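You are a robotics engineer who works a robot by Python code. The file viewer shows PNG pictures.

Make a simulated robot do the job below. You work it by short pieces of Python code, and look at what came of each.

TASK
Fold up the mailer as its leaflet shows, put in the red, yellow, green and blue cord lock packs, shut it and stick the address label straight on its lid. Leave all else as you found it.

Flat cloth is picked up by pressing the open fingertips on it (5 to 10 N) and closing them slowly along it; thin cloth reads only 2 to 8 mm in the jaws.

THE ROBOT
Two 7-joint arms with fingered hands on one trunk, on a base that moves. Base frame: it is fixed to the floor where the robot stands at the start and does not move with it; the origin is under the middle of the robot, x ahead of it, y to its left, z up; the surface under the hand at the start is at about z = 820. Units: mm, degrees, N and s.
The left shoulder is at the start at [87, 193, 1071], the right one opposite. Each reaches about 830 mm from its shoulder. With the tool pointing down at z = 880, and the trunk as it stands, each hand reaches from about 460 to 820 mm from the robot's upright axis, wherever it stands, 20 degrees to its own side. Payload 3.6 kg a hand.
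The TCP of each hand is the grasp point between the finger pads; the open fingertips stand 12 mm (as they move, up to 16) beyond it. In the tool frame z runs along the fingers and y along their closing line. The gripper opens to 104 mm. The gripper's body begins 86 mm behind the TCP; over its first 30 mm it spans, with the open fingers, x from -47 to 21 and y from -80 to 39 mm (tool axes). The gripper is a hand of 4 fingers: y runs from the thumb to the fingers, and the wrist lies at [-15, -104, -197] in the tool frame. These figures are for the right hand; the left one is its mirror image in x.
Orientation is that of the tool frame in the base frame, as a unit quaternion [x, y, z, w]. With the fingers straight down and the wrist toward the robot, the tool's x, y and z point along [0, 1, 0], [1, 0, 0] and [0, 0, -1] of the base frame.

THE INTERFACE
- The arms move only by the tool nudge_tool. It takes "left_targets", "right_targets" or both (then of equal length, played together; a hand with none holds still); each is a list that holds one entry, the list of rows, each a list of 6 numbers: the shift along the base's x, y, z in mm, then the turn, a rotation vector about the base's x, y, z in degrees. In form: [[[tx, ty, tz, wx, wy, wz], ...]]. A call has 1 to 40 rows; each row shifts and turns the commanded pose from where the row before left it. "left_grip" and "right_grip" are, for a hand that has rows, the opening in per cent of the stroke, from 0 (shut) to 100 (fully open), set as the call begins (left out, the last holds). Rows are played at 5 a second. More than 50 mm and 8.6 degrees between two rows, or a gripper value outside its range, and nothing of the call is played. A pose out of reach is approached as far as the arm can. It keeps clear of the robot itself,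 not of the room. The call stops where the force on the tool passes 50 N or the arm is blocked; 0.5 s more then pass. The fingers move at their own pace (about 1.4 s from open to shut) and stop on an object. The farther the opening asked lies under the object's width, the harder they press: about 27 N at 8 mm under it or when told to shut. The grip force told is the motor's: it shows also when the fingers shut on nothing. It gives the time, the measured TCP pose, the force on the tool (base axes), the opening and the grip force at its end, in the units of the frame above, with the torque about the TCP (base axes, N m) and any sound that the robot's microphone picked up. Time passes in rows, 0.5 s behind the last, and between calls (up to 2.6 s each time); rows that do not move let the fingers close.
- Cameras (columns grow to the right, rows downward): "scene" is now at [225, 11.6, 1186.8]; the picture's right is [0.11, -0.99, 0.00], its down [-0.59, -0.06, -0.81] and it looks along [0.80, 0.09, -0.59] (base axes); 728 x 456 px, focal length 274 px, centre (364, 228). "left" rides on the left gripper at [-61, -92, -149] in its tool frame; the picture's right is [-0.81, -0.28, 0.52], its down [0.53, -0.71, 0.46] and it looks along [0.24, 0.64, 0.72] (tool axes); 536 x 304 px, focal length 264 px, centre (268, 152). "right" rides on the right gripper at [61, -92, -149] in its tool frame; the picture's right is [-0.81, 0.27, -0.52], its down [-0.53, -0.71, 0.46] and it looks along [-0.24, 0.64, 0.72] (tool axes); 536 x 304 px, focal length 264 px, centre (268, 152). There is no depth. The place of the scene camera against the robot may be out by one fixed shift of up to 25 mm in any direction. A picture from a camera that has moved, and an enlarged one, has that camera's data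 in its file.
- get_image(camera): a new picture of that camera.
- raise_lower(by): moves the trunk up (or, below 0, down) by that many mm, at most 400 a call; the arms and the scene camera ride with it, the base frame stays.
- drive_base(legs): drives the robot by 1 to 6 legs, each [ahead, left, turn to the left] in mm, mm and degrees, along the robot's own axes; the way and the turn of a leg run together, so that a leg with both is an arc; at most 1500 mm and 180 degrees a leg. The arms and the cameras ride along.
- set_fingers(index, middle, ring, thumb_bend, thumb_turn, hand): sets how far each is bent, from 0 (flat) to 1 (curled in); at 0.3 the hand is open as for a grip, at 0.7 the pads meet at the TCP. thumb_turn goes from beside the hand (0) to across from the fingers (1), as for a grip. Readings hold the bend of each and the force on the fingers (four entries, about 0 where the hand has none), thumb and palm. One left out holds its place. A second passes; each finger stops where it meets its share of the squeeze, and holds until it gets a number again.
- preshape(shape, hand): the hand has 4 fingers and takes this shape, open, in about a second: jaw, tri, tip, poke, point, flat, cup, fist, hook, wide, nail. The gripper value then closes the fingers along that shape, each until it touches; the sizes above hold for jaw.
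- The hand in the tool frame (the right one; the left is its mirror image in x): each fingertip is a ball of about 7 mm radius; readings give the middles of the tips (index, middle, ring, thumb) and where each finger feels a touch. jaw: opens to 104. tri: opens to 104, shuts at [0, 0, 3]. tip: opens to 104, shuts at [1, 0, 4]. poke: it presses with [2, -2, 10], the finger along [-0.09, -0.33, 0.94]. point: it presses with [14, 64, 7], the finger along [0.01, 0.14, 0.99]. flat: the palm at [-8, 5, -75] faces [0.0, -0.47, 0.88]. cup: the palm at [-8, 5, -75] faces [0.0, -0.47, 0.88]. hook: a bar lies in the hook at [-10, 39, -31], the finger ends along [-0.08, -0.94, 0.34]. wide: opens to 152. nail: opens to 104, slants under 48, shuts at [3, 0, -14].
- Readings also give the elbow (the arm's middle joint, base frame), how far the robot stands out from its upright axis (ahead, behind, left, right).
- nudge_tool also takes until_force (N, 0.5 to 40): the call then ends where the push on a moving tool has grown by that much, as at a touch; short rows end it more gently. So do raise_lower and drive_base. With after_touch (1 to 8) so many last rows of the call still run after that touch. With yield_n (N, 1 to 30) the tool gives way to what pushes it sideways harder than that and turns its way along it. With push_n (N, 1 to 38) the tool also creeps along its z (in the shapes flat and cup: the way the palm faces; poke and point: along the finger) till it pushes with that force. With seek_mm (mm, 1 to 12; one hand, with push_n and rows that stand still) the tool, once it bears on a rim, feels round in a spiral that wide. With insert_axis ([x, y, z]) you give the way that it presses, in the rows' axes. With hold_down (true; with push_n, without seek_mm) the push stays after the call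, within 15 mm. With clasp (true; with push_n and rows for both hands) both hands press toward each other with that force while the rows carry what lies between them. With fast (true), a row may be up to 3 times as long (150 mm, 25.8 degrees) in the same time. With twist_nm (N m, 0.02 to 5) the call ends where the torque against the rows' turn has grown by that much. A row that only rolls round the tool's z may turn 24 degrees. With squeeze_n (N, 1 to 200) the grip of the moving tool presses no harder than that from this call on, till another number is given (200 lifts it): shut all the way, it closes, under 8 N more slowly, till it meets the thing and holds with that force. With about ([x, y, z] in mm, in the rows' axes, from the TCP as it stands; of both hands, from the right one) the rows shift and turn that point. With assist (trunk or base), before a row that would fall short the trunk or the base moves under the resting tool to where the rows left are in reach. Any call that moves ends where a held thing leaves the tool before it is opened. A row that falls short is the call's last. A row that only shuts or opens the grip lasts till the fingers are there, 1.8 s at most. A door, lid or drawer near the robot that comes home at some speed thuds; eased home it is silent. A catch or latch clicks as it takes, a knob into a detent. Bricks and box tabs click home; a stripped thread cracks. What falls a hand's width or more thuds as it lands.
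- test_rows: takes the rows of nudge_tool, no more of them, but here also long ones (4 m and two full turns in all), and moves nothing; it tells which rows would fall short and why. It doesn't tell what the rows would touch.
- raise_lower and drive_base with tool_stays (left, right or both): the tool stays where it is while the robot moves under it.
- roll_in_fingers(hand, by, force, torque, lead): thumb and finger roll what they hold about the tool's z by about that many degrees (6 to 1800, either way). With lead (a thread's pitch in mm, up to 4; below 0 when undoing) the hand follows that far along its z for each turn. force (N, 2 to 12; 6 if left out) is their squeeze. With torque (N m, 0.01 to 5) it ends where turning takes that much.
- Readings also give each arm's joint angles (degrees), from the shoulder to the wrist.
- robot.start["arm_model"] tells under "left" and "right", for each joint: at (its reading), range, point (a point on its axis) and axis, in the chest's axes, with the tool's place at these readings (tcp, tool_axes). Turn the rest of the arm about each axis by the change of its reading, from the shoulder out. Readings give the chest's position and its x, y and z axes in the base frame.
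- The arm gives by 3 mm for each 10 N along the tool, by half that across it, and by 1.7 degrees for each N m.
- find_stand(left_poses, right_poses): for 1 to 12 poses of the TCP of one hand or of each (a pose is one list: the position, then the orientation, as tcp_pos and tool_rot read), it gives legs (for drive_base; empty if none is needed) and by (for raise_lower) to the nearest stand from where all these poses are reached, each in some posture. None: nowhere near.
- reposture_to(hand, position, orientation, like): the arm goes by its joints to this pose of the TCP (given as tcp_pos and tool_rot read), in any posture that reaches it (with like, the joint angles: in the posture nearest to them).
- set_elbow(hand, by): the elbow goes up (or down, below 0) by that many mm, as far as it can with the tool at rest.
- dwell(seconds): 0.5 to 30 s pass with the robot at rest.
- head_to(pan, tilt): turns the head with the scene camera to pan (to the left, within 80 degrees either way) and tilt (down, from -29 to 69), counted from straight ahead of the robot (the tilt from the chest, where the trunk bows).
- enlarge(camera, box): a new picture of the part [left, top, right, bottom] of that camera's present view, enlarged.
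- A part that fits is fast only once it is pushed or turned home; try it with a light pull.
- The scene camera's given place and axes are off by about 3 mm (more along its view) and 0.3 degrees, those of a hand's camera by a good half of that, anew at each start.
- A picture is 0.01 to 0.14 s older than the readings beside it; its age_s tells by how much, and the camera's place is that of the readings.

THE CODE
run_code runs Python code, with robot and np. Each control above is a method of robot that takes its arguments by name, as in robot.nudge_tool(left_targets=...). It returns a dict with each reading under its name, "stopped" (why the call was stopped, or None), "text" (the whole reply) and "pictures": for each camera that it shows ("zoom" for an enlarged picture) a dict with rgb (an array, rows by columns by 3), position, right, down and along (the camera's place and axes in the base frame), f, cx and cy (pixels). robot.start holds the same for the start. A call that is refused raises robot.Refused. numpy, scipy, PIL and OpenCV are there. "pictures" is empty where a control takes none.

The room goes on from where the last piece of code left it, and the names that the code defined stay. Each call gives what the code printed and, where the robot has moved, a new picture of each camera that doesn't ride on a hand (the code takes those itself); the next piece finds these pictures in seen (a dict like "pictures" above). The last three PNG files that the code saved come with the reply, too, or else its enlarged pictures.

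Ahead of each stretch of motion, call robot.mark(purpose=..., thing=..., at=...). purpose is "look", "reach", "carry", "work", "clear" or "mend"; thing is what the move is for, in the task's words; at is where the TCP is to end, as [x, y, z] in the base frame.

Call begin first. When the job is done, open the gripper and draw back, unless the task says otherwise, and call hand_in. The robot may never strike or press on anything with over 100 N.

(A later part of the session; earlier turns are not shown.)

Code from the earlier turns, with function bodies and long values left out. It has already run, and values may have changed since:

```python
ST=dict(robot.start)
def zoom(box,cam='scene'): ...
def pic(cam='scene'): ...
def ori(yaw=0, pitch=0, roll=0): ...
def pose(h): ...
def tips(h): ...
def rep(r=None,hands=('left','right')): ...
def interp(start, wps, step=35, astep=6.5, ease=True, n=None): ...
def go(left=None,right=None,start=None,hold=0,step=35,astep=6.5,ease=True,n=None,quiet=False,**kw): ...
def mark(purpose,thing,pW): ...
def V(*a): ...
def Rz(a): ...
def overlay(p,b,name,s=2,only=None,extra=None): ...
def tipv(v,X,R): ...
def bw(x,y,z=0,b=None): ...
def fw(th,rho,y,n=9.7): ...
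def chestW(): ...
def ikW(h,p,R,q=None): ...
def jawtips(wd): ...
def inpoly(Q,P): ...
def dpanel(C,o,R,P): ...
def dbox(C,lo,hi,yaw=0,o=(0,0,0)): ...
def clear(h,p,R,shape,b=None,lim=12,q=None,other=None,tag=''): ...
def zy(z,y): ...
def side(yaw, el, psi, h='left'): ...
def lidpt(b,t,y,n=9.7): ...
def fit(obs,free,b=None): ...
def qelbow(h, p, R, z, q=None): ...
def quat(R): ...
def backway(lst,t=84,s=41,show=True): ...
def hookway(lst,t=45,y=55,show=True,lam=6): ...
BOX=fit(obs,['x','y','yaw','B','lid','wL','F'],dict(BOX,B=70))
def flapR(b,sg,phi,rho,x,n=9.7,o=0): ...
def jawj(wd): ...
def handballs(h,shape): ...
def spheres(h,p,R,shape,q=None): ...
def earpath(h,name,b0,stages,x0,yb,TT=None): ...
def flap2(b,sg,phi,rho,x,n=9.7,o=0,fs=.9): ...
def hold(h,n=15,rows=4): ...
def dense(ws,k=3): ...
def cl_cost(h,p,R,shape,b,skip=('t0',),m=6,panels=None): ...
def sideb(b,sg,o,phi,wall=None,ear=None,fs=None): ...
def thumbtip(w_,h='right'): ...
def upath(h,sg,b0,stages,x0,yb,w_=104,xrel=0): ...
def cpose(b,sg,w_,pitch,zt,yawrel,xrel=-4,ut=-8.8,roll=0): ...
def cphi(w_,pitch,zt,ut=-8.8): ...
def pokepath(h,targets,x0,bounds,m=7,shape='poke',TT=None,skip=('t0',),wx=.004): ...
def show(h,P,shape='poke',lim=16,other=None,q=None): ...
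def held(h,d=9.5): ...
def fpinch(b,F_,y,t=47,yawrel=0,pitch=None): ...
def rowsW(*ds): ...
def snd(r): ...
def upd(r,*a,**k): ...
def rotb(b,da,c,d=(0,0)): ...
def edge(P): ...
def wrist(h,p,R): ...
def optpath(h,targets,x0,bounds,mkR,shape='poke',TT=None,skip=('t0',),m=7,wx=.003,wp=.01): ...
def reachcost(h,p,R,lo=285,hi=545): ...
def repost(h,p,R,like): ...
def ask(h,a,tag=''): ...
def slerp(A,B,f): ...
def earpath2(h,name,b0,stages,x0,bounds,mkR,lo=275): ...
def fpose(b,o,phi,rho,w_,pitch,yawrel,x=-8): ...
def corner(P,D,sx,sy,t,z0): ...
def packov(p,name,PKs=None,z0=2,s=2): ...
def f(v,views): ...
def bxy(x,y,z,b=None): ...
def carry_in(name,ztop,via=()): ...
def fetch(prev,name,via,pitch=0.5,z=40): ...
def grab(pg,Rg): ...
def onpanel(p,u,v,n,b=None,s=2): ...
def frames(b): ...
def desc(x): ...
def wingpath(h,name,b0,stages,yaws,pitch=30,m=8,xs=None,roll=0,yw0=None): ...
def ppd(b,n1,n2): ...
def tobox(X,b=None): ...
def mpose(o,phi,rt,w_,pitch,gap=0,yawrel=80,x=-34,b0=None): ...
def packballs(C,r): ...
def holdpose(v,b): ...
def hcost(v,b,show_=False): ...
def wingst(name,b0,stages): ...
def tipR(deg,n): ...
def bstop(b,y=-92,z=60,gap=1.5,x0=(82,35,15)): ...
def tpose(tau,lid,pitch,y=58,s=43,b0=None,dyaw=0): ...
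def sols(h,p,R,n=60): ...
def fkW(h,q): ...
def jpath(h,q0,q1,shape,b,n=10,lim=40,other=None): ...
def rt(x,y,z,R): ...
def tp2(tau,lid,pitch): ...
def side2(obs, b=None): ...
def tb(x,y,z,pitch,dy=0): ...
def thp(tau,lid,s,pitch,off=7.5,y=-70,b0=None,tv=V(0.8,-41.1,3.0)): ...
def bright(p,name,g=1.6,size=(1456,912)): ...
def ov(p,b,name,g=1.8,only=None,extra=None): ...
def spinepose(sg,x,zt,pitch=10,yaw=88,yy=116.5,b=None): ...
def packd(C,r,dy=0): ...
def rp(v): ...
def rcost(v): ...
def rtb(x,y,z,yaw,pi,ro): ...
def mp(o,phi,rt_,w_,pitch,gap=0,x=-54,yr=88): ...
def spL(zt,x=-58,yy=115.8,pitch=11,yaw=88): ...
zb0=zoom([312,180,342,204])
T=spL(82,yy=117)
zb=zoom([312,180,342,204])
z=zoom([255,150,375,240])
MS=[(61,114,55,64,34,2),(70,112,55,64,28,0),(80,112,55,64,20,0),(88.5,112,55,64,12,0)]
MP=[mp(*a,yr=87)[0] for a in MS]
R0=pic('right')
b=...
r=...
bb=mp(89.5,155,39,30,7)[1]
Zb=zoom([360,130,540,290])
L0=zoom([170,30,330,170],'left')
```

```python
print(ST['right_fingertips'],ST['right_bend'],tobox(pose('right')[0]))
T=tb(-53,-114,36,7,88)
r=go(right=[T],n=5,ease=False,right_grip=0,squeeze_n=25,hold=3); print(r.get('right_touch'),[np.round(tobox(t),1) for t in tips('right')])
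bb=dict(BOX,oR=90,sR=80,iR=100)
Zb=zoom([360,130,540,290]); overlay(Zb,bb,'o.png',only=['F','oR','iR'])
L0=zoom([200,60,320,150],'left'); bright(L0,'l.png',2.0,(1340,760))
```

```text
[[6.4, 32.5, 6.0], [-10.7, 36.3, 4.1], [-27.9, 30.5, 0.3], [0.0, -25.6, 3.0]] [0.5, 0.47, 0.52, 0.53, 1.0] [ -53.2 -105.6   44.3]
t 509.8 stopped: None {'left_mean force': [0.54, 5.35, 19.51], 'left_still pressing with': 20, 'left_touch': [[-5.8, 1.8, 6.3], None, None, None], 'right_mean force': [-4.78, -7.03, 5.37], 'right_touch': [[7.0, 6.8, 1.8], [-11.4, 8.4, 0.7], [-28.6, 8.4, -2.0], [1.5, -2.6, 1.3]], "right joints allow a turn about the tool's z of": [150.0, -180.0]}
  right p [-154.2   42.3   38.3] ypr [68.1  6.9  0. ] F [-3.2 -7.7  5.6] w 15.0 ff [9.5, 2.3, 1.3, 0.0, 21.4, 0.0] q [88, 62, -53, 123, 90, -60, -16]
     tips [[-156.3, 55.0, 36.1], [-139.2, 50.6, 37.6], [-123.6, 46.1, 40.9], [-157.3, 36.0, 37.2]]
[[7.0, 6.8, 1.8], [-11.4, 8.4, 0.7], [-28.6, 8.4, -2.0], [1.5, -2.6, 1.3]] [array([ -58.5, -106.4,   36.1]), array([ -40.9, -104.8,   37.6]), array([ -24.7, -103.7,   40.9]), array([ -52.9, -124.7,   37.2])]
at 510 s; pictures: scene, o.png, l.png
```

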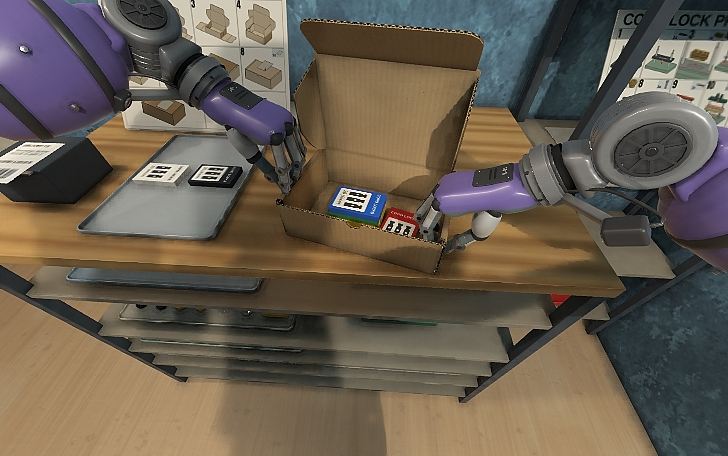

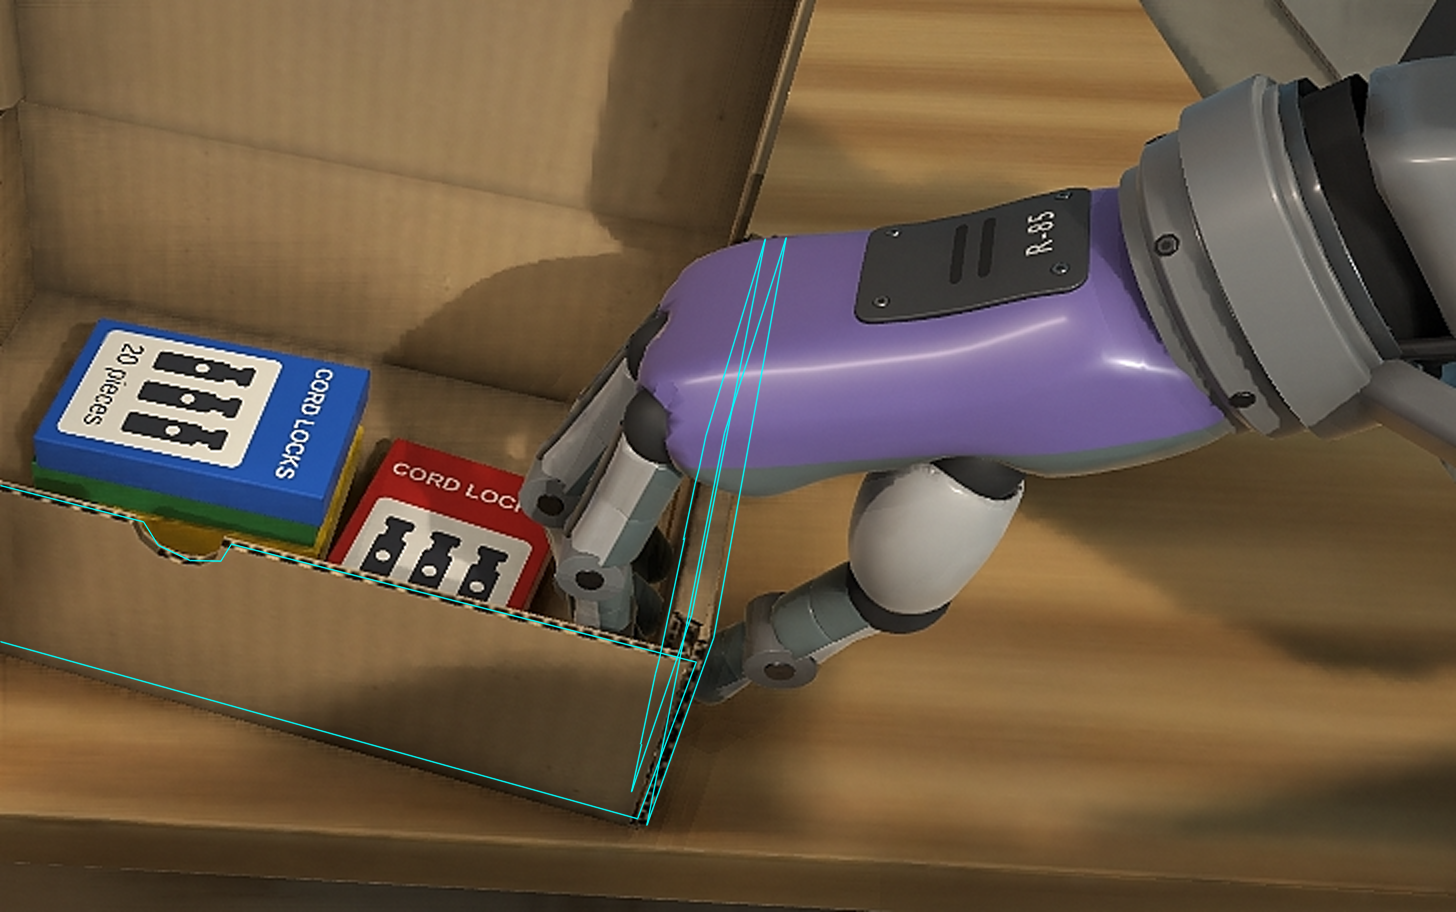

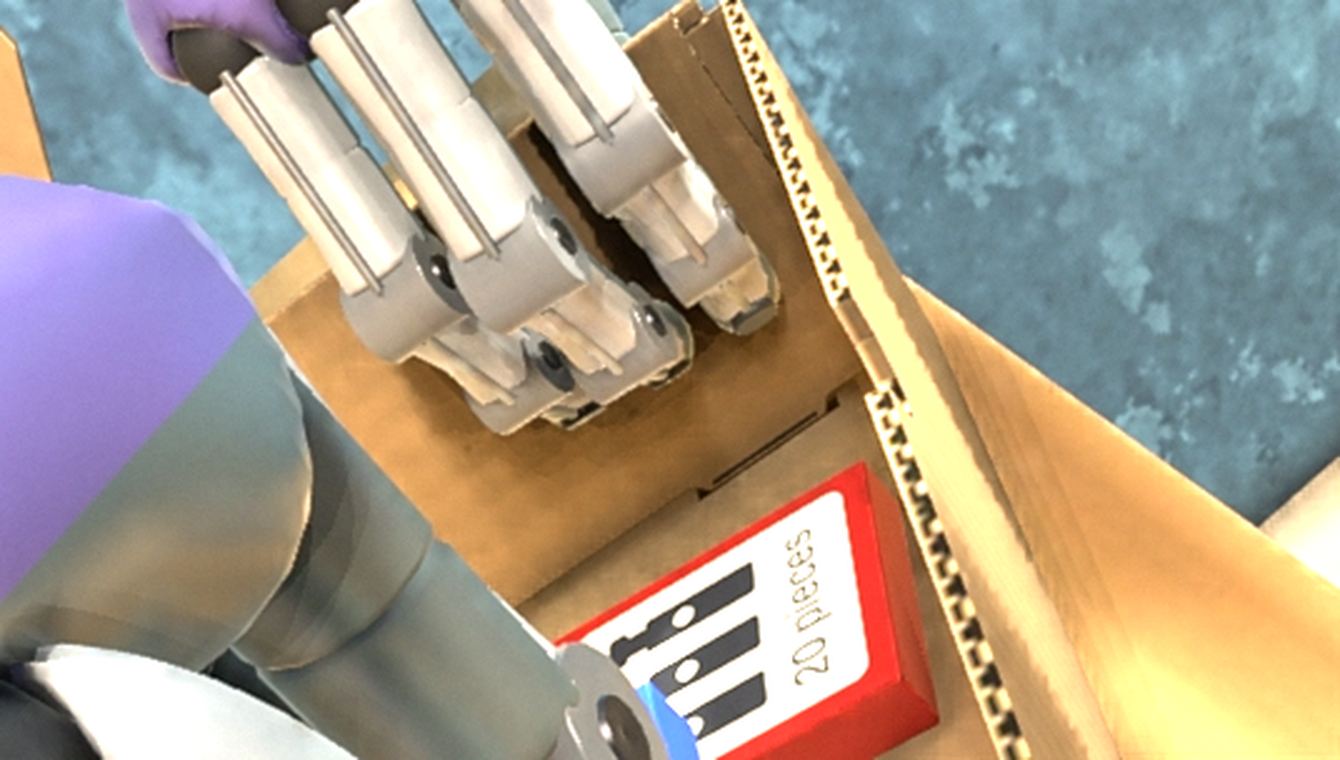

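```python
mark('mend','mailer right tabs',tb(-52,-121,88,11,88)[0])
d=Rz(BOX['yaw'])@V(0,-1,0)
r=upd(robot.nudge_tool(right_targets=[rowsW(1.5*d+V(0,0,1),1.5*d+V(0,0,1),(0,0,0))],right_grip=26,squeeze_n=200)); rep(r); print([np.round(tobox(t),1) for t in tips('right')])
Zb=zoom([260,130,540,290]); overlay(Zb,bb,'o.png',only=['F','oR','iR','oL'])
L0=zoom([200,60,320,150],'left'); bright(L0,'l.png',2.0,(1340,760))
```

```text
t 510.9 stopped: None {'left_still pressing with': 20, 'left_touch': [[-5.7, 3.0, 6.6], None, None, None], 'right_touch': [[5.6, 12.2, 3.0], None, None, None], "right joints allow a turn about the tool's z of": [150.0, -180.0]}
  left p [-74.8 269.9  84.8] ypr [-107.6   11.2    0.3] F [-2.4  5.3 19.9] w 0.1 ff [26.3, 0.0, 0.0, 0.0, 0.0, 0.0] q [122, 43, -84, 80, 134, -78, -74]
     tips [[-83.8, 267.9, 80.6], [-62.5, 269.0, 83.4], [-49.7, 263.6, 84.9], [-74.7, 271.3, 83.2]]
  right p [-155.5   43.8   38.2] ypr [68.1  7.   0. ] F [0.7 1.3 0.5] w 27.0 ff [0.9, 0.3, 0.2, 0.1, 0.0, 0.0] q [88, 62, -53, 123, 90, -60, -16]
     tips [[-155.1, 63.6, 37.6], [-137.3, 58.7, 39.7], [-122.3, 51.9, 41.1], [-161.0, 32.3, 35.3]]
[array([-60.3, -97.9,  37.6]), array([-41.9, -96.5,  39.7]), array([-25.4, -97.8,  41.1]), array([ -55.1, -129.4,   35.3])]
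at 511 s; pictures: scene, o.png, l.png
```

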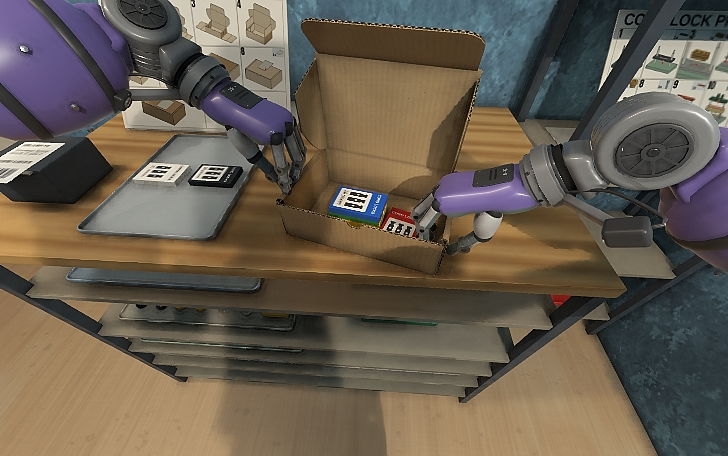

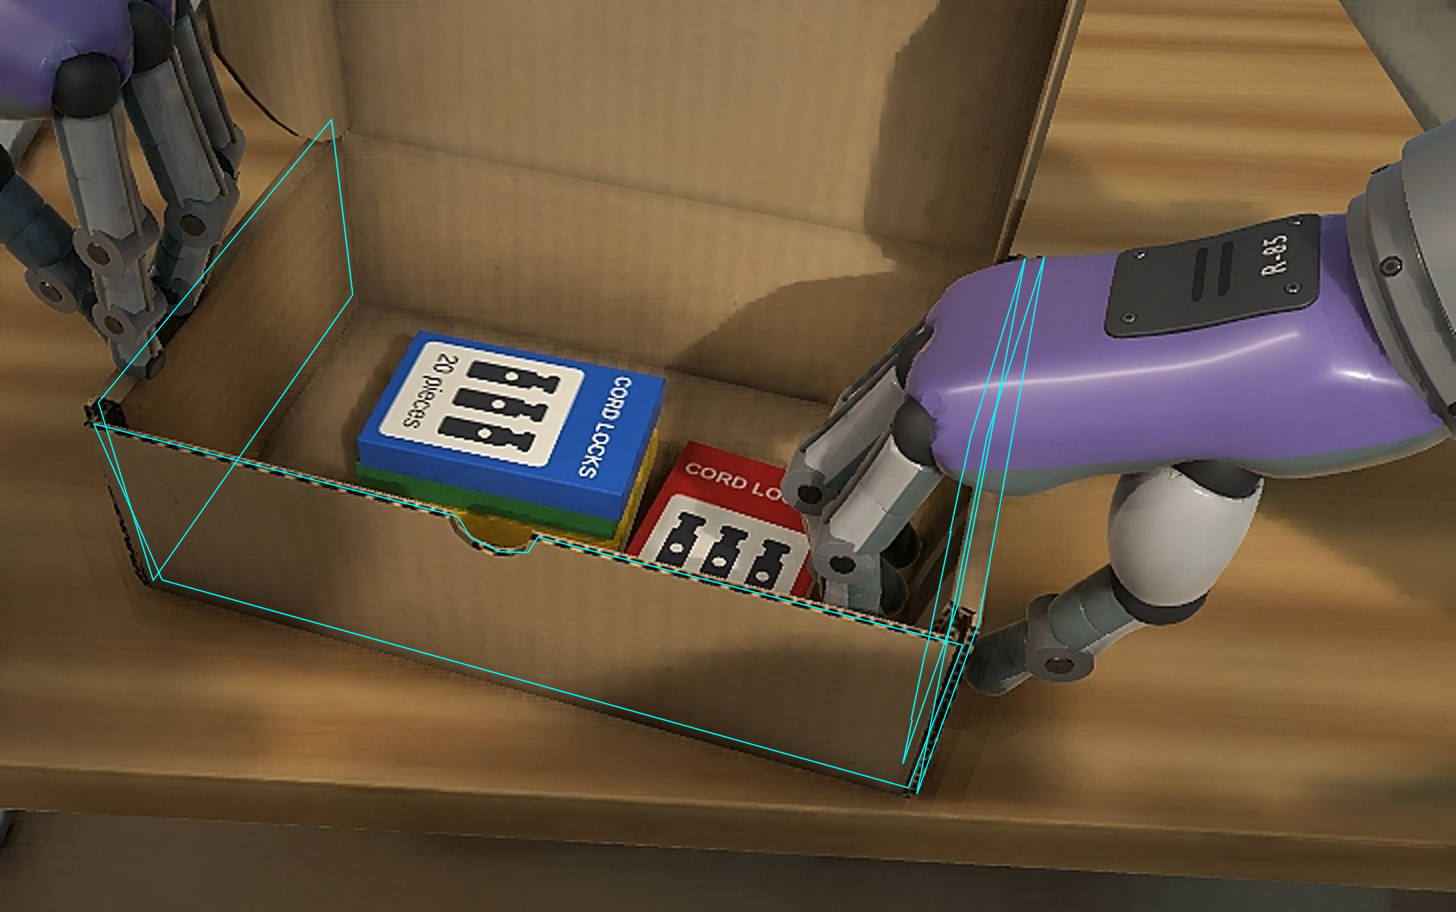

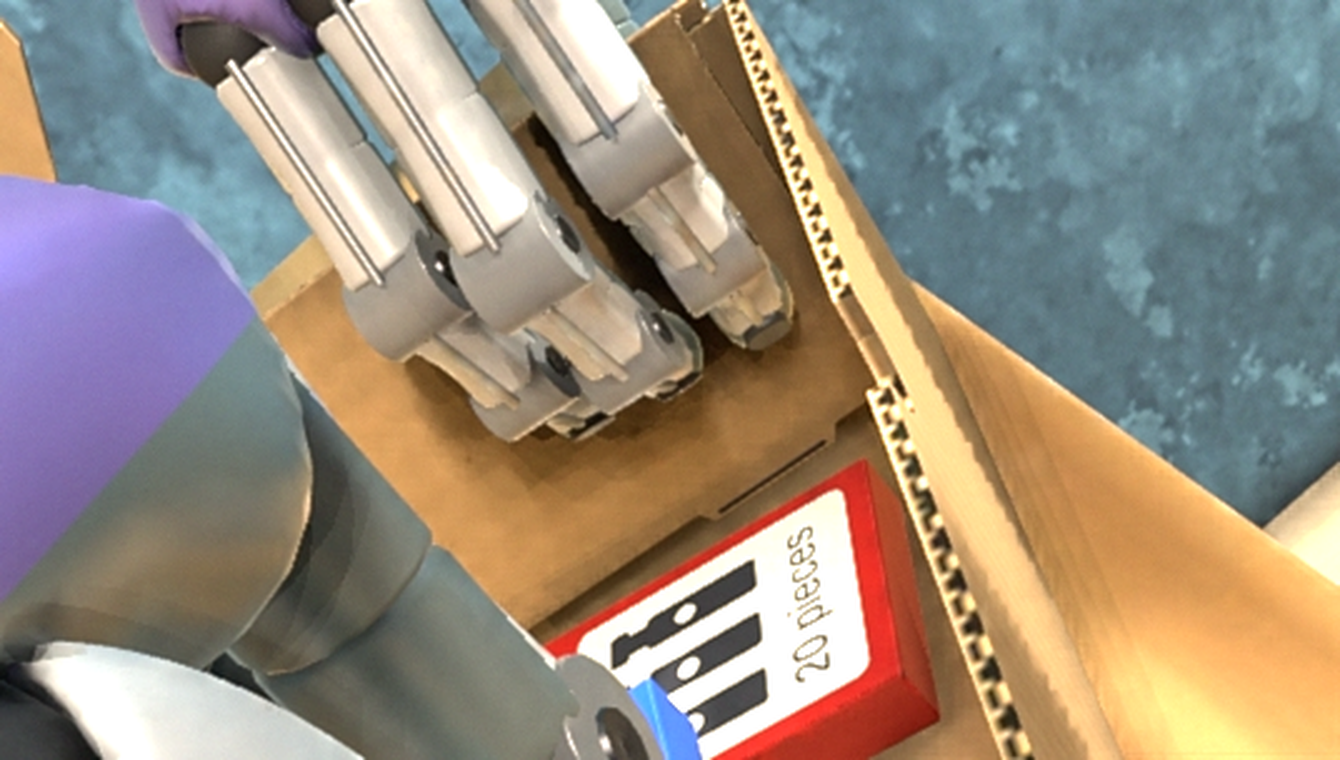

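```python
pL,RL=pose('left'); T=tb(-53.5,-116.5,47,7,88)
r=go(left=[(pL+V(0,0,16),RL)],right=[T],start=held('left',6),n=3,ease=False,right_grip=0,squeeze_n=18,hold=5); print(r.get('right_touch'),[np.round(tobox(t),1) for t in tips('right')])
Zb=zoom([260,130,540,290]); overlay(Zb,bb,'o.png',only=['F','oR','iR','oL'])
L0=zoom([220,70,320,150],'left'); bright(L0,'l.png',2.0,(1340,760))
```

```text
t 513.7 stopped: None {'left_mean force': [0.08, 0.14, -0.23], 'right_mean force': [0.24, 0.33, -0.92], 'right_touch': [[5.7, 9.9, 1.3], [-11.6, 10.1, 2.2], None, [0.9, 0.0, 1.0]], "left joints allow a turn about the tool's z of": [100.0, -250.0], "right joints allow a turn about the tool's z of": [150.0, -180.0]}
  left p [-73.3 270.3  96.3] ypr [-107.7   11.1    0.1] F [-0.1 -0.1  0.4] w 0.1 ff [0.1, 0.0, 0.0, 0.0, 0.0, 0.0] q [123, 43, -84, 80, 133, -79, -73]
     tips [[-81.5, 272.0, 92.7], [-62.6, 265.8, 93.2], [-48.2, 259.5, 97.3], [-73.3, 264.5, 100.4]]
  right p [-154.9   42.5   46.4] ypr [68.  7.  0.] F [ 0.7  0.2 -1.7] w 15.8 ff [7.2, 3.8, 0.1, 0.1, 10.9, 0.0] q [89, 62, -52, 124, 91, -61, -16]
     tips [[-155.3, 58.4, 44.9], [-139.4, 52.0, 45.3], [-123.6, 47.4, 49.3], [-157.9, 37.6, 45.8]]
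[[5.7, 9.9, 1.3], [-11.6, 10.1, 2.2], None, [0.9, 0.0, 1.0]] [array([ -58.7, -102.9,   44.9]), array([ -41.5, -103.5,   45.3]), array([ -25.2, -102.5,   49.3]), array([ -54.1, -123.3,   45.8])]
at 514 s; pictures: scene, o.png, l.png
```

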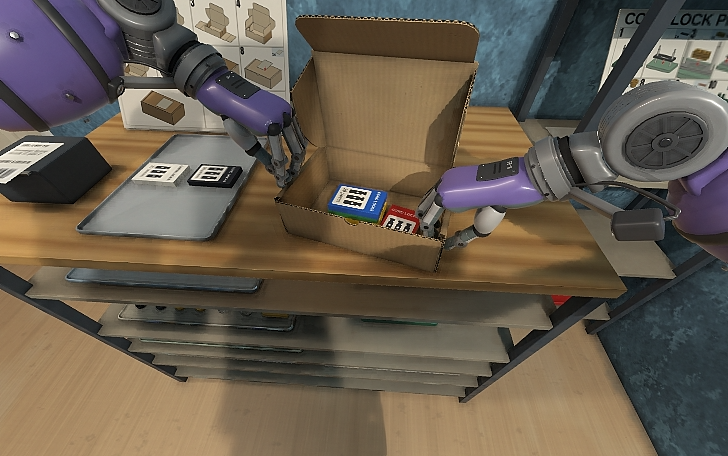

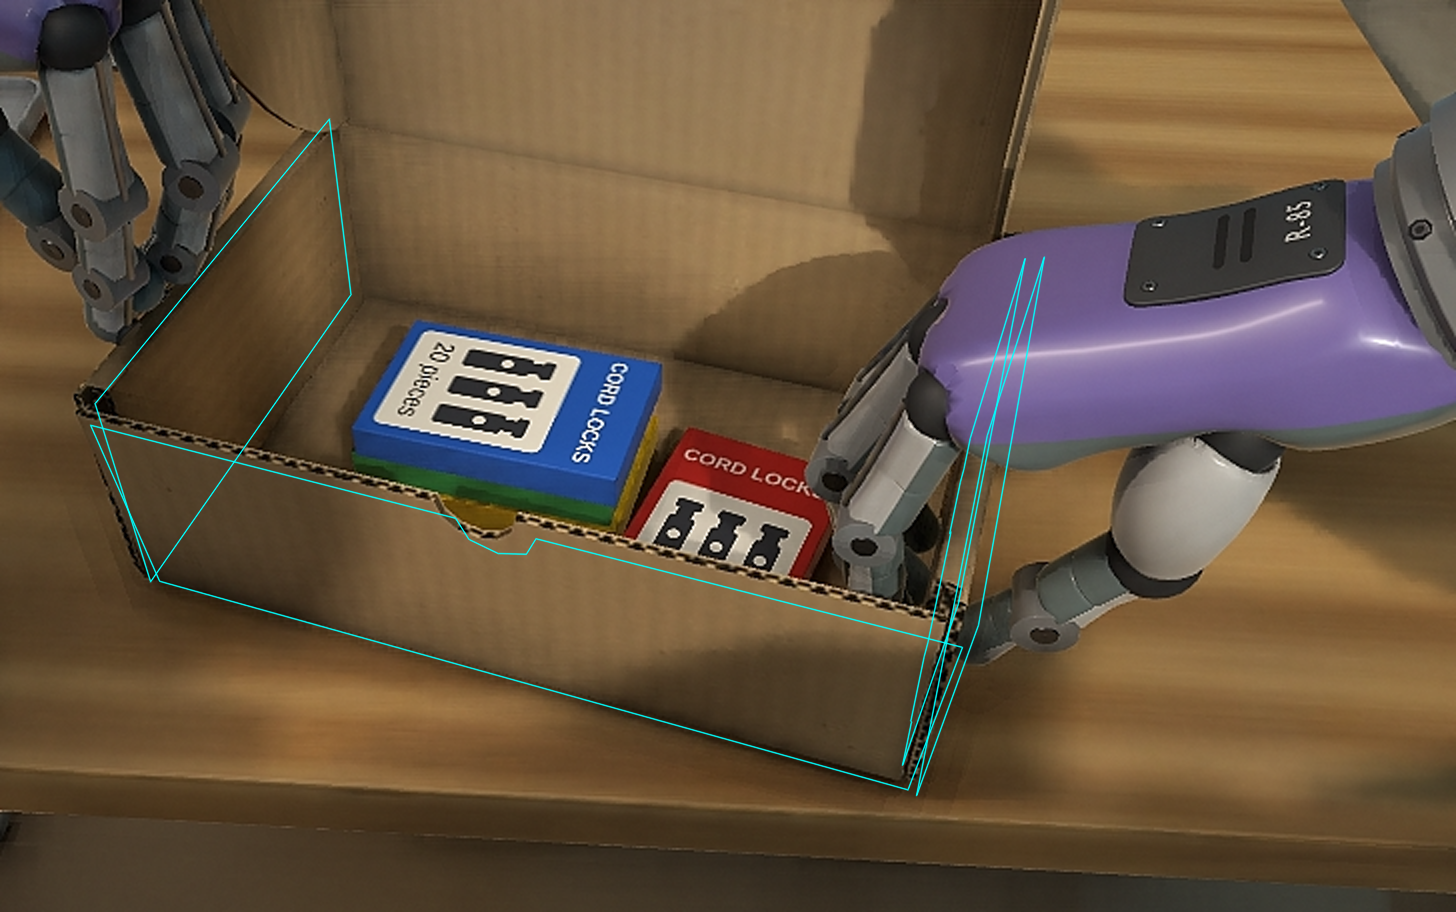

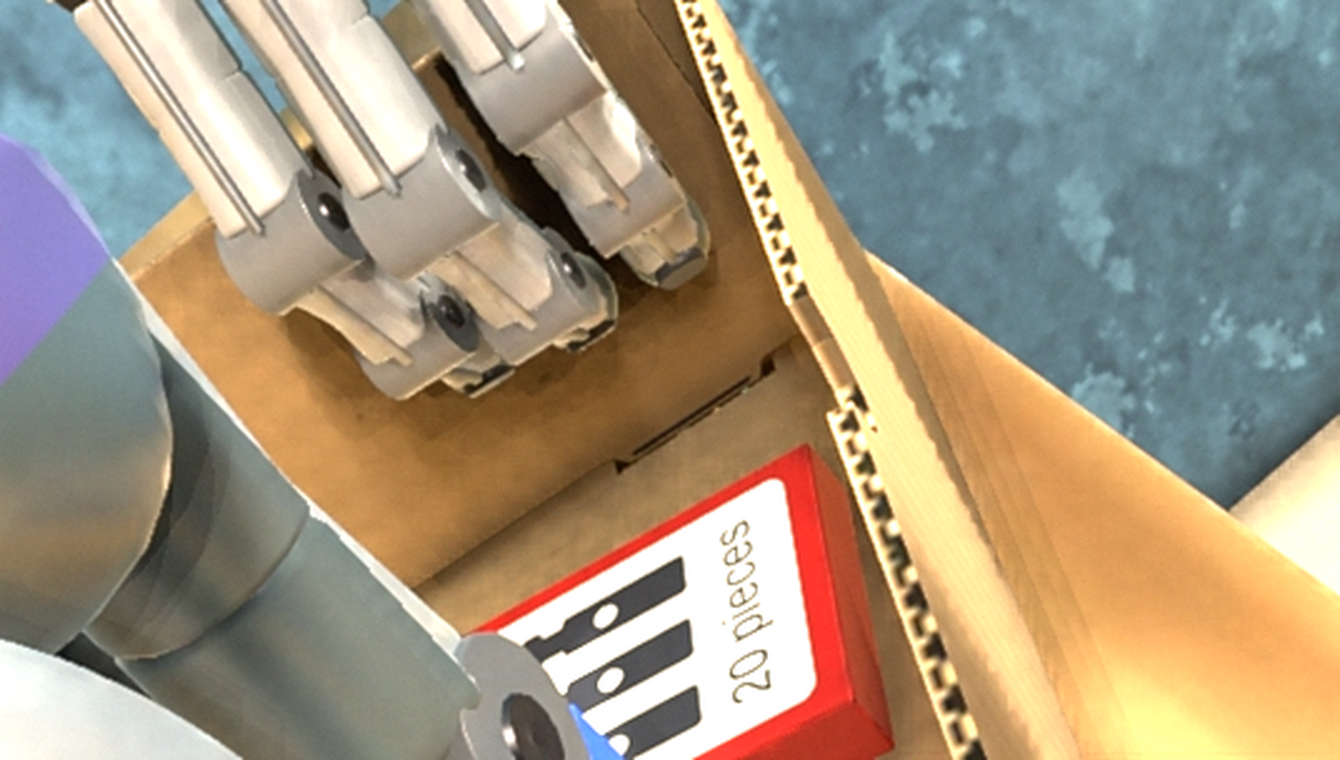

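```python
r=upd(robot.nudge_tool(right_targets=[rowsW(*[(0,0,-3)]*9)],until_force=32)); rep(r,['right']); print(r.get('right_touch'),ST['right_fingertips'])
Zb=zoom([260,130,540,290]); overlay(Zb,bb,'o.png',only=['F','oR','iR','oL'])
L0=zoom([220,70,320,150],'left'); bright(L0,'l.png',2.0,(1340,760))
```

```text
SOUND ['heard: click, click']
t 516.0 stopped: None {'right_touch': [[5.1, 10.2, 1.8], [-11.5, 9.2, 1.9], [-27.8, 12.2, -1.9], [0.9, 1.2, 0.2]], "right joints allow a turn about the tool's z of": [150.0, -180.0], 'heard': 'click, click'}
  right p [-152.6   42.3   33.1] ypr [68.1  7.9 -0.3] F [-4.7 -7.5 26.6] w 17.4 ff [8.2, 5.7, 0.8, 0.0, 22.7, 0.0] q [87, 63, -52, 123, 90, -58, -17]
     tips [[-153.1, 58.3, 31.8], [-137.5, 52.1, 32.7], [-121.4, 47.3, 36.4], [-155.0, 38.7, 32.8]]
[[5.1, 10.2, 1.8], [-11.5, 9.2, 1.9], [-27.8, 12.2, -1.9], [0.9, 1.2, 0.2]] [[6.4, 14.3, 3.3], [-10.4, 14.5, 2.5], [-27.1, 16.5, -0.9], [0.9, -4.3, -0.3]]
at 516 s; pictures: scene, o.png, l.png
```

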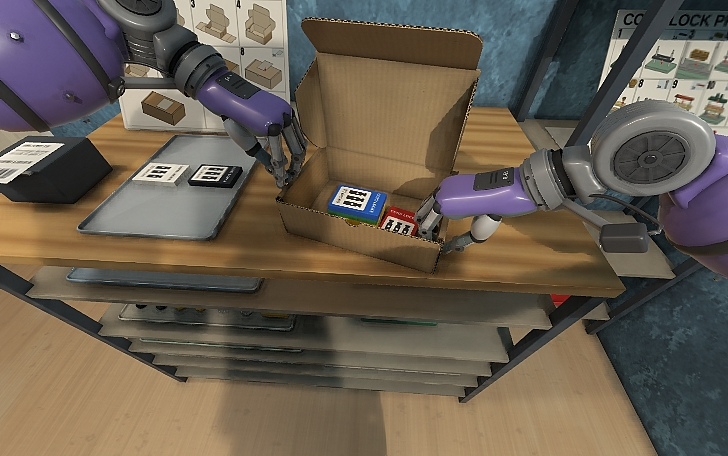

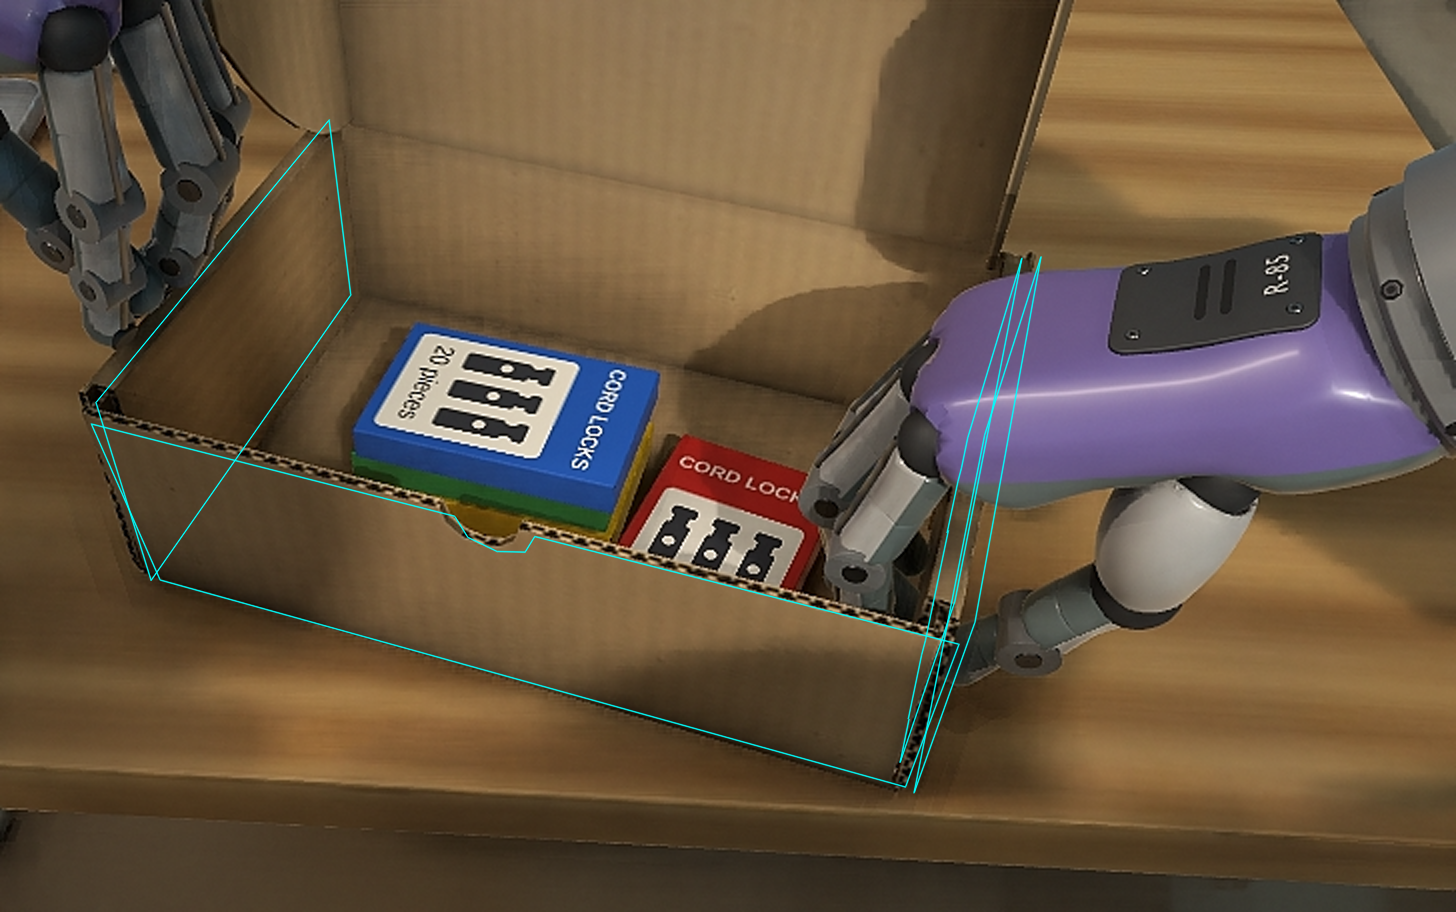

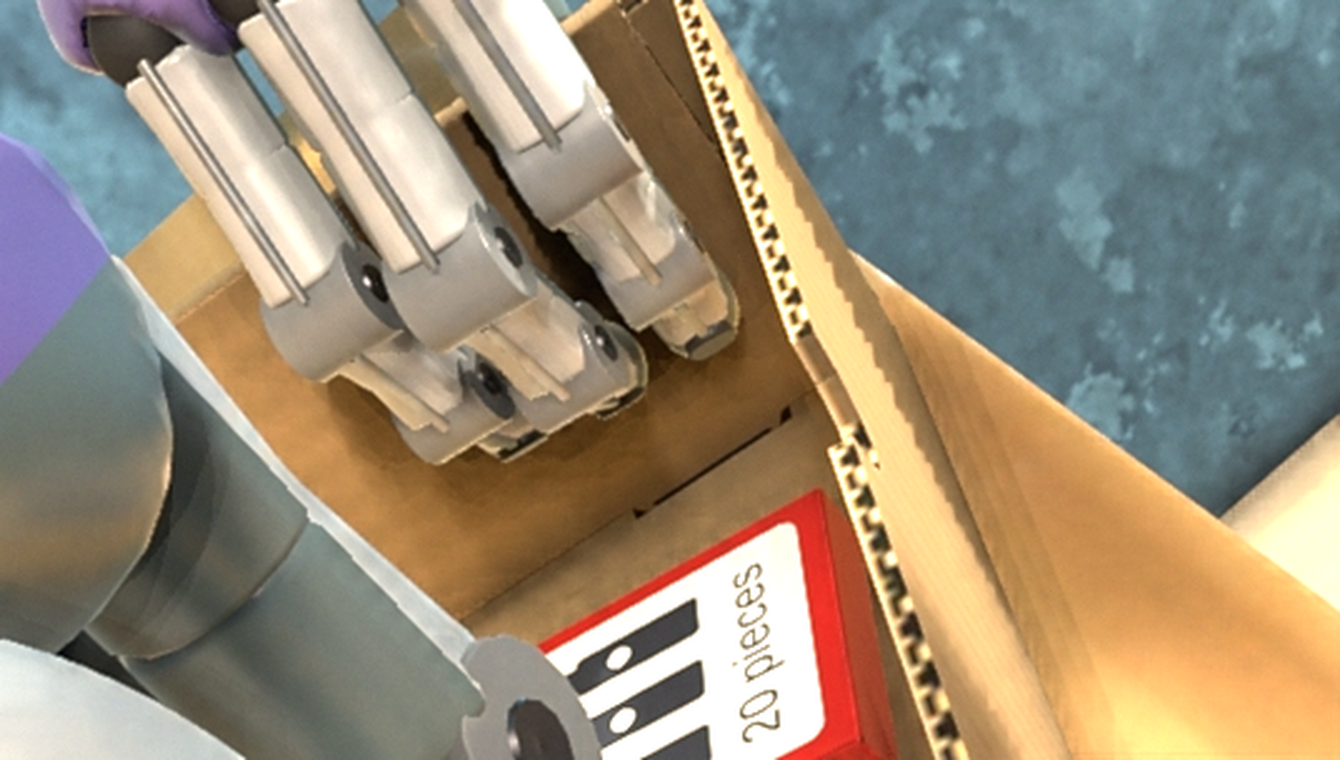

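```python
za=zoom([300,125,350,165]); bright(za,'a.png',1.5)
zb=zoom([430,150,480,195]); bright(zb,'b.png',1.5)
pl=pic('left'); bright(pl,'l.png',1.4,(1072,608))
```

```text
at 516 s; pictures: a.png, b.png, l.png
```

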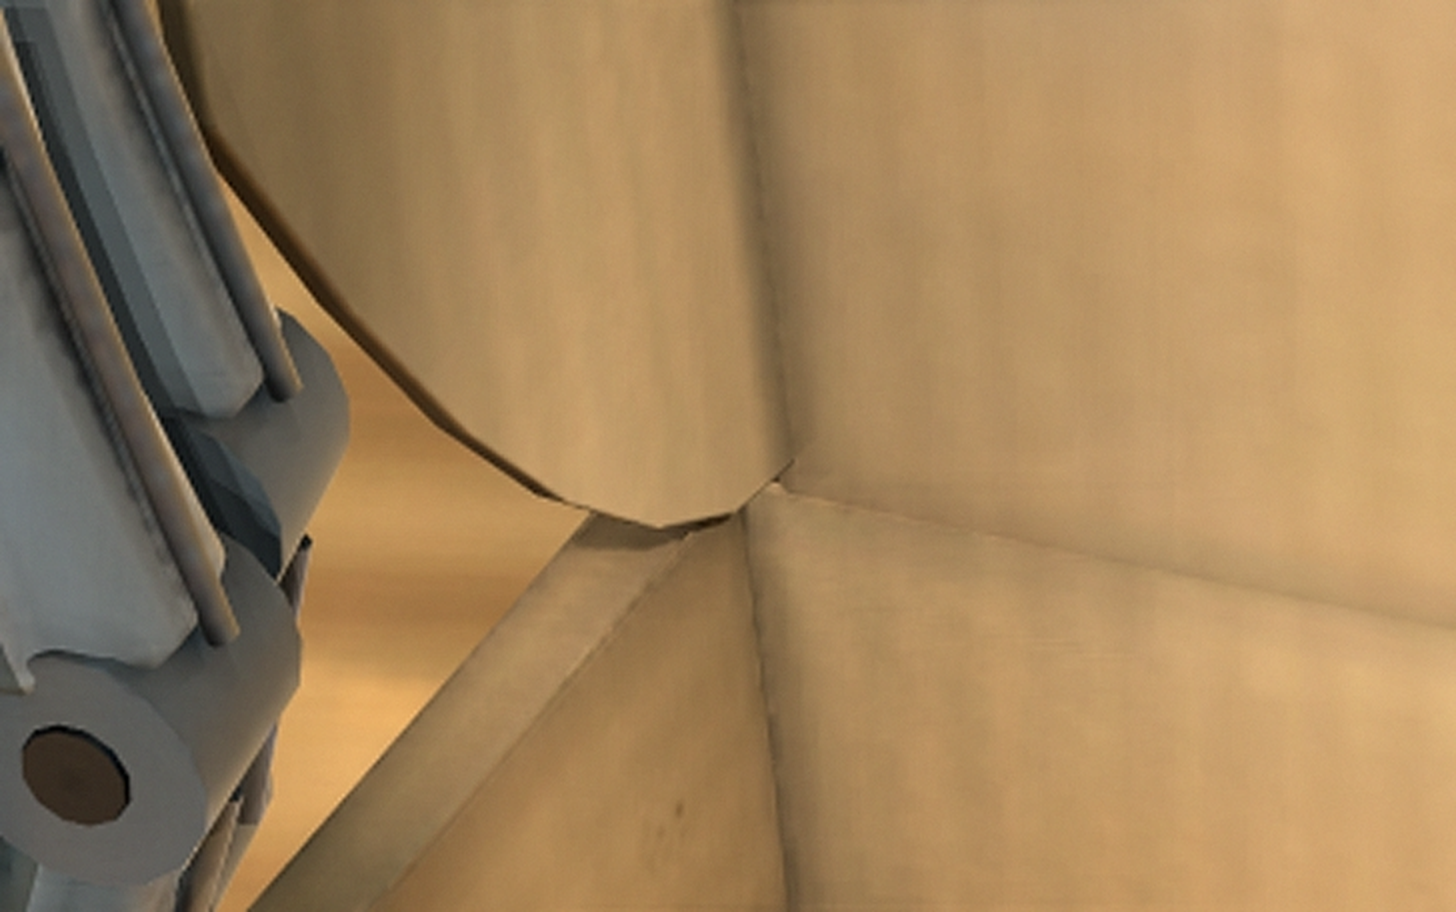

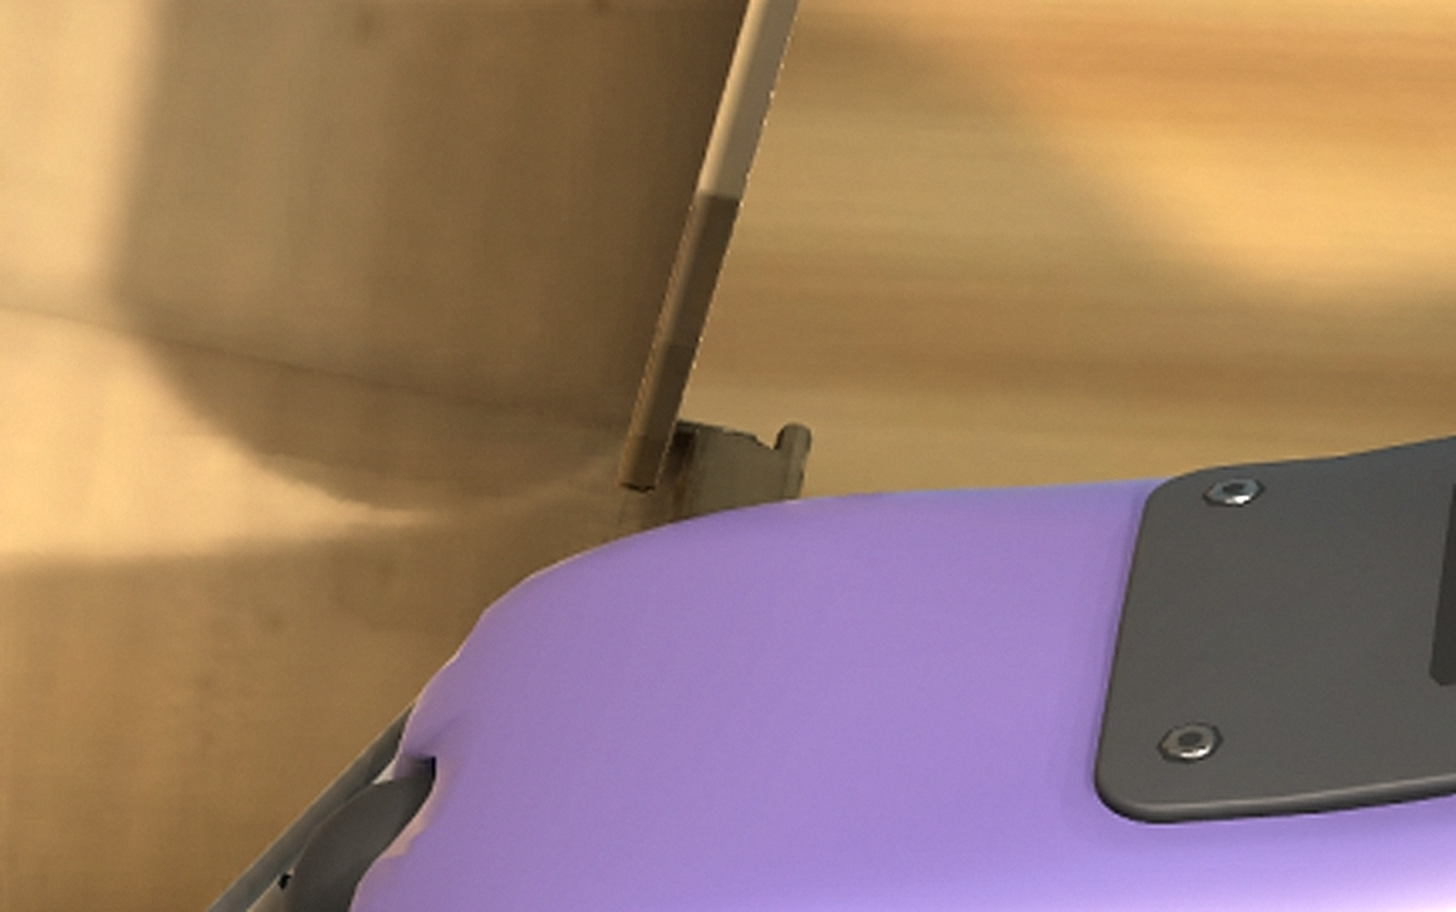

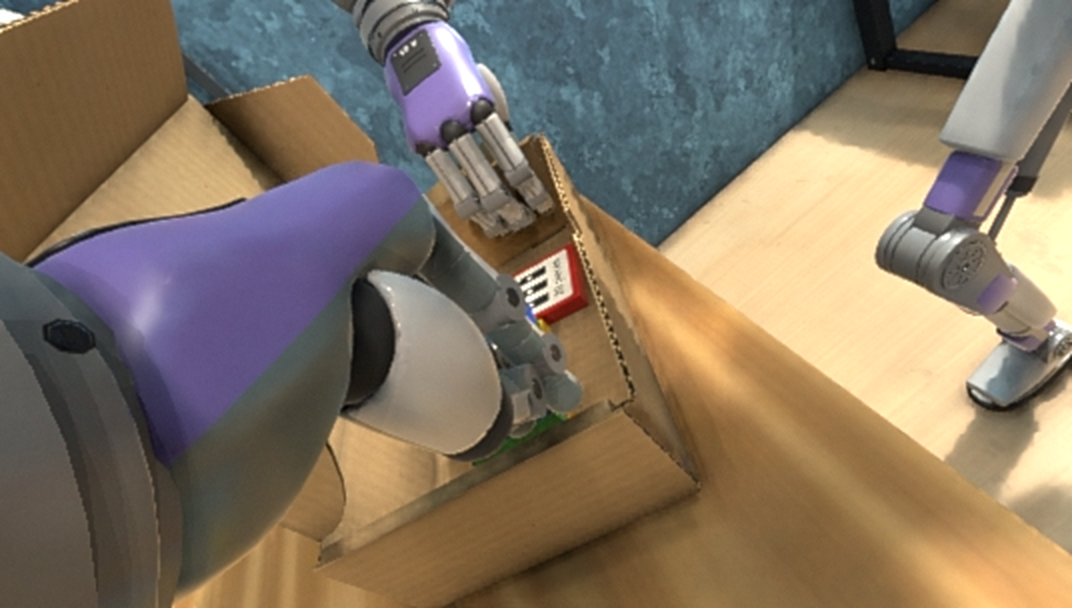

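```python
b=fit([(Zb,445,503,'F',-75.2,11),(Zb,521,524,'F',-75.2,-11),(Zb,83,406,'F',-75.2,118.6),(Zb,945,633,'F',-75.2,-118.6),(Zb,148,575,'base',-76.3,121.2),(Zb,897,784,'base',-76.3,-121.2),(Zb,349,124,'B',75.2,112)],['x','y','yaw','F','B'],BOX)
BOX.update({k:b[k] for k in('x','y','yaw','F','B')}); BOX.update(oR=90,sR=90,iR=90,wR=92)
p0,R0=pose('right'); pb=tobox(p0)
BT=dict(BOX,x=-40,y=134,yaw=-11)
pT=bxy(pb[0],pb[1],p0[2],BT); RT=Rz(BT['yaw']-BOX['yaw'])@R0; print(p0,pT)
pL,RL=pose('left')
mark('mend','mailer',pT)
r=upd(robot.nudge_tool(right_targets=[rowsW((0,0,4),(0,-0.5,3.5),(0,-0.5,2.5),(0,0,0))])); rep(r,['right'])
```

```text
{'x': -63.0, 'y': 138.1, 'yaw': -20.5, 'F': 85.4, 'B': 89.9} res mm [0.2, 0.6, 1.5, 0.6, 2.1, 1.0, 0.5]
[-152.6   42.3   33.1] [-112.6   24.8   33.1]
t 516.8 stopped: None {'right_touch': [[6.1, 10.1, 2.0], [-12.1, 10.4, 2.3], [-27.6, 10.9, -1.3], [1.7, 1.1, -0.4]], "right joints allow a turn about the tool's z of": [150.0, -180.0]}
  right p [-155.2   41.6   34.8] ypr [68.1  7.4 -0.1] F [-0.7 -4.6  9. ] w 16.7 ff [7.2, 4.6, 0.6, 0.0, 15.9, 0.1] q [87, 62, -52, 123, 90, -59, -17]
     tips [[-155.7, 57.6, 33.4], [-139.0, 52.5, 33.9], [-124.0, 46.6, 37.9], [-158.2, 38.8, 33.9]]
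at 517 s; pictures: scene
```

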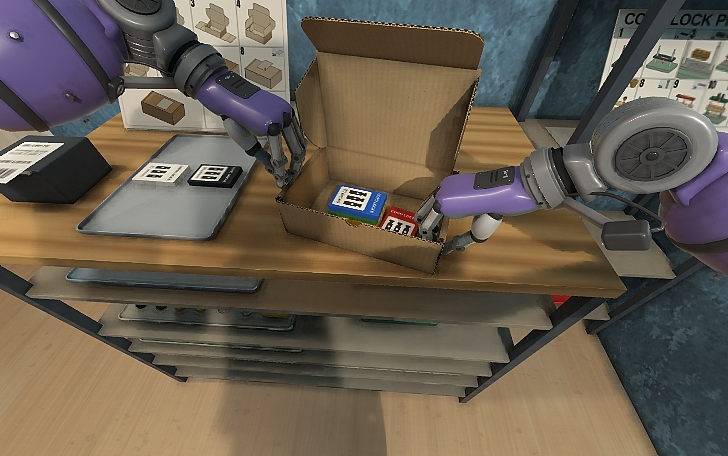

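```python
p0,R0=pose('right'); pb=tobox(p0); pT=bxy(pb[0],pb[1],p0[2]+4.5,BT); RT=Rz(BT['yaw']-BOX['yaw'])@R0
LU=[(pL+V(-6,6,35),RL),(V(-95,255,185),ori(-72,24,0))]
q=None
for p,R in interp(pose('left'),LU,n=5): q=clear('left',p,R,3,BOX,lim=20,q=q)
r=go(left=LU,right=[(p0+(pT-p0)*.06+V(0,0,4),R0),(pT,RT)],n=9)
Zb=zoom([260,130,540,290]); overlay(Zb,BT,'o.png')
```

```text
l p [-79, 275, 130] q [126, 44, -82, 81, 135, -82, -70]  
 l p [-85, 269, 149] q [126, 51, -81, 90, 135, -71, -60]  
 l p [-90, 262, 166] q [127, 57, -81, 100, 133, -58, -49]  
 l p [-93, 257, 179] q [129, 61, -83, 107, 128, -49, -39]  
 l p [-95, 255, 185] q [130, 63, -84, 110, 126, -45, -33]  
t 519.2 stopped: None {'right_touch': [[5.3, 11.2, 2.8], [-11.7, 10.4, 2.2], None, [0.3, 0.5, -0.6]], "left joints allow a turn about the tool's z of": [160.0, -200.0], "right joints allow a turn about the tool's z of": [180.0, -150.0]}
  left p [-94.7 256.8 183.9] ypr [-71.8  24.    0.2] F [-0.7 -0.2 -0.6] w 0.1 ff [0.0, 0.1, 0.0, 0.0, 0.0, 0.0] q [131, 63, -84, 110, 126, -45, -33]
     tips [[-103.2, 252.9, 180.3], [-83.3, 258.8, 181.1], [-68.2, 263.1, 185.4], [-93.1, 252.3, 188.9]]
  right p [-114.7   24.    35.8] ypr [77.5  7.1  0.1] F [-0.2 -0.6  1.9] w 15.3 ff [7.6, 4.3, 0.2, 0.1, 12.7, 0.0] q [91, 56, -51, 108, 101, -68, -36]
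     tips [[-117.3, 39.8, 34.8], [-100.4, 37.4, 34.8], [-84.7, 34.0, 38.7], [-117.1, 20.7, 34.9]]
at 519 s; pictures: scene, o.png
```

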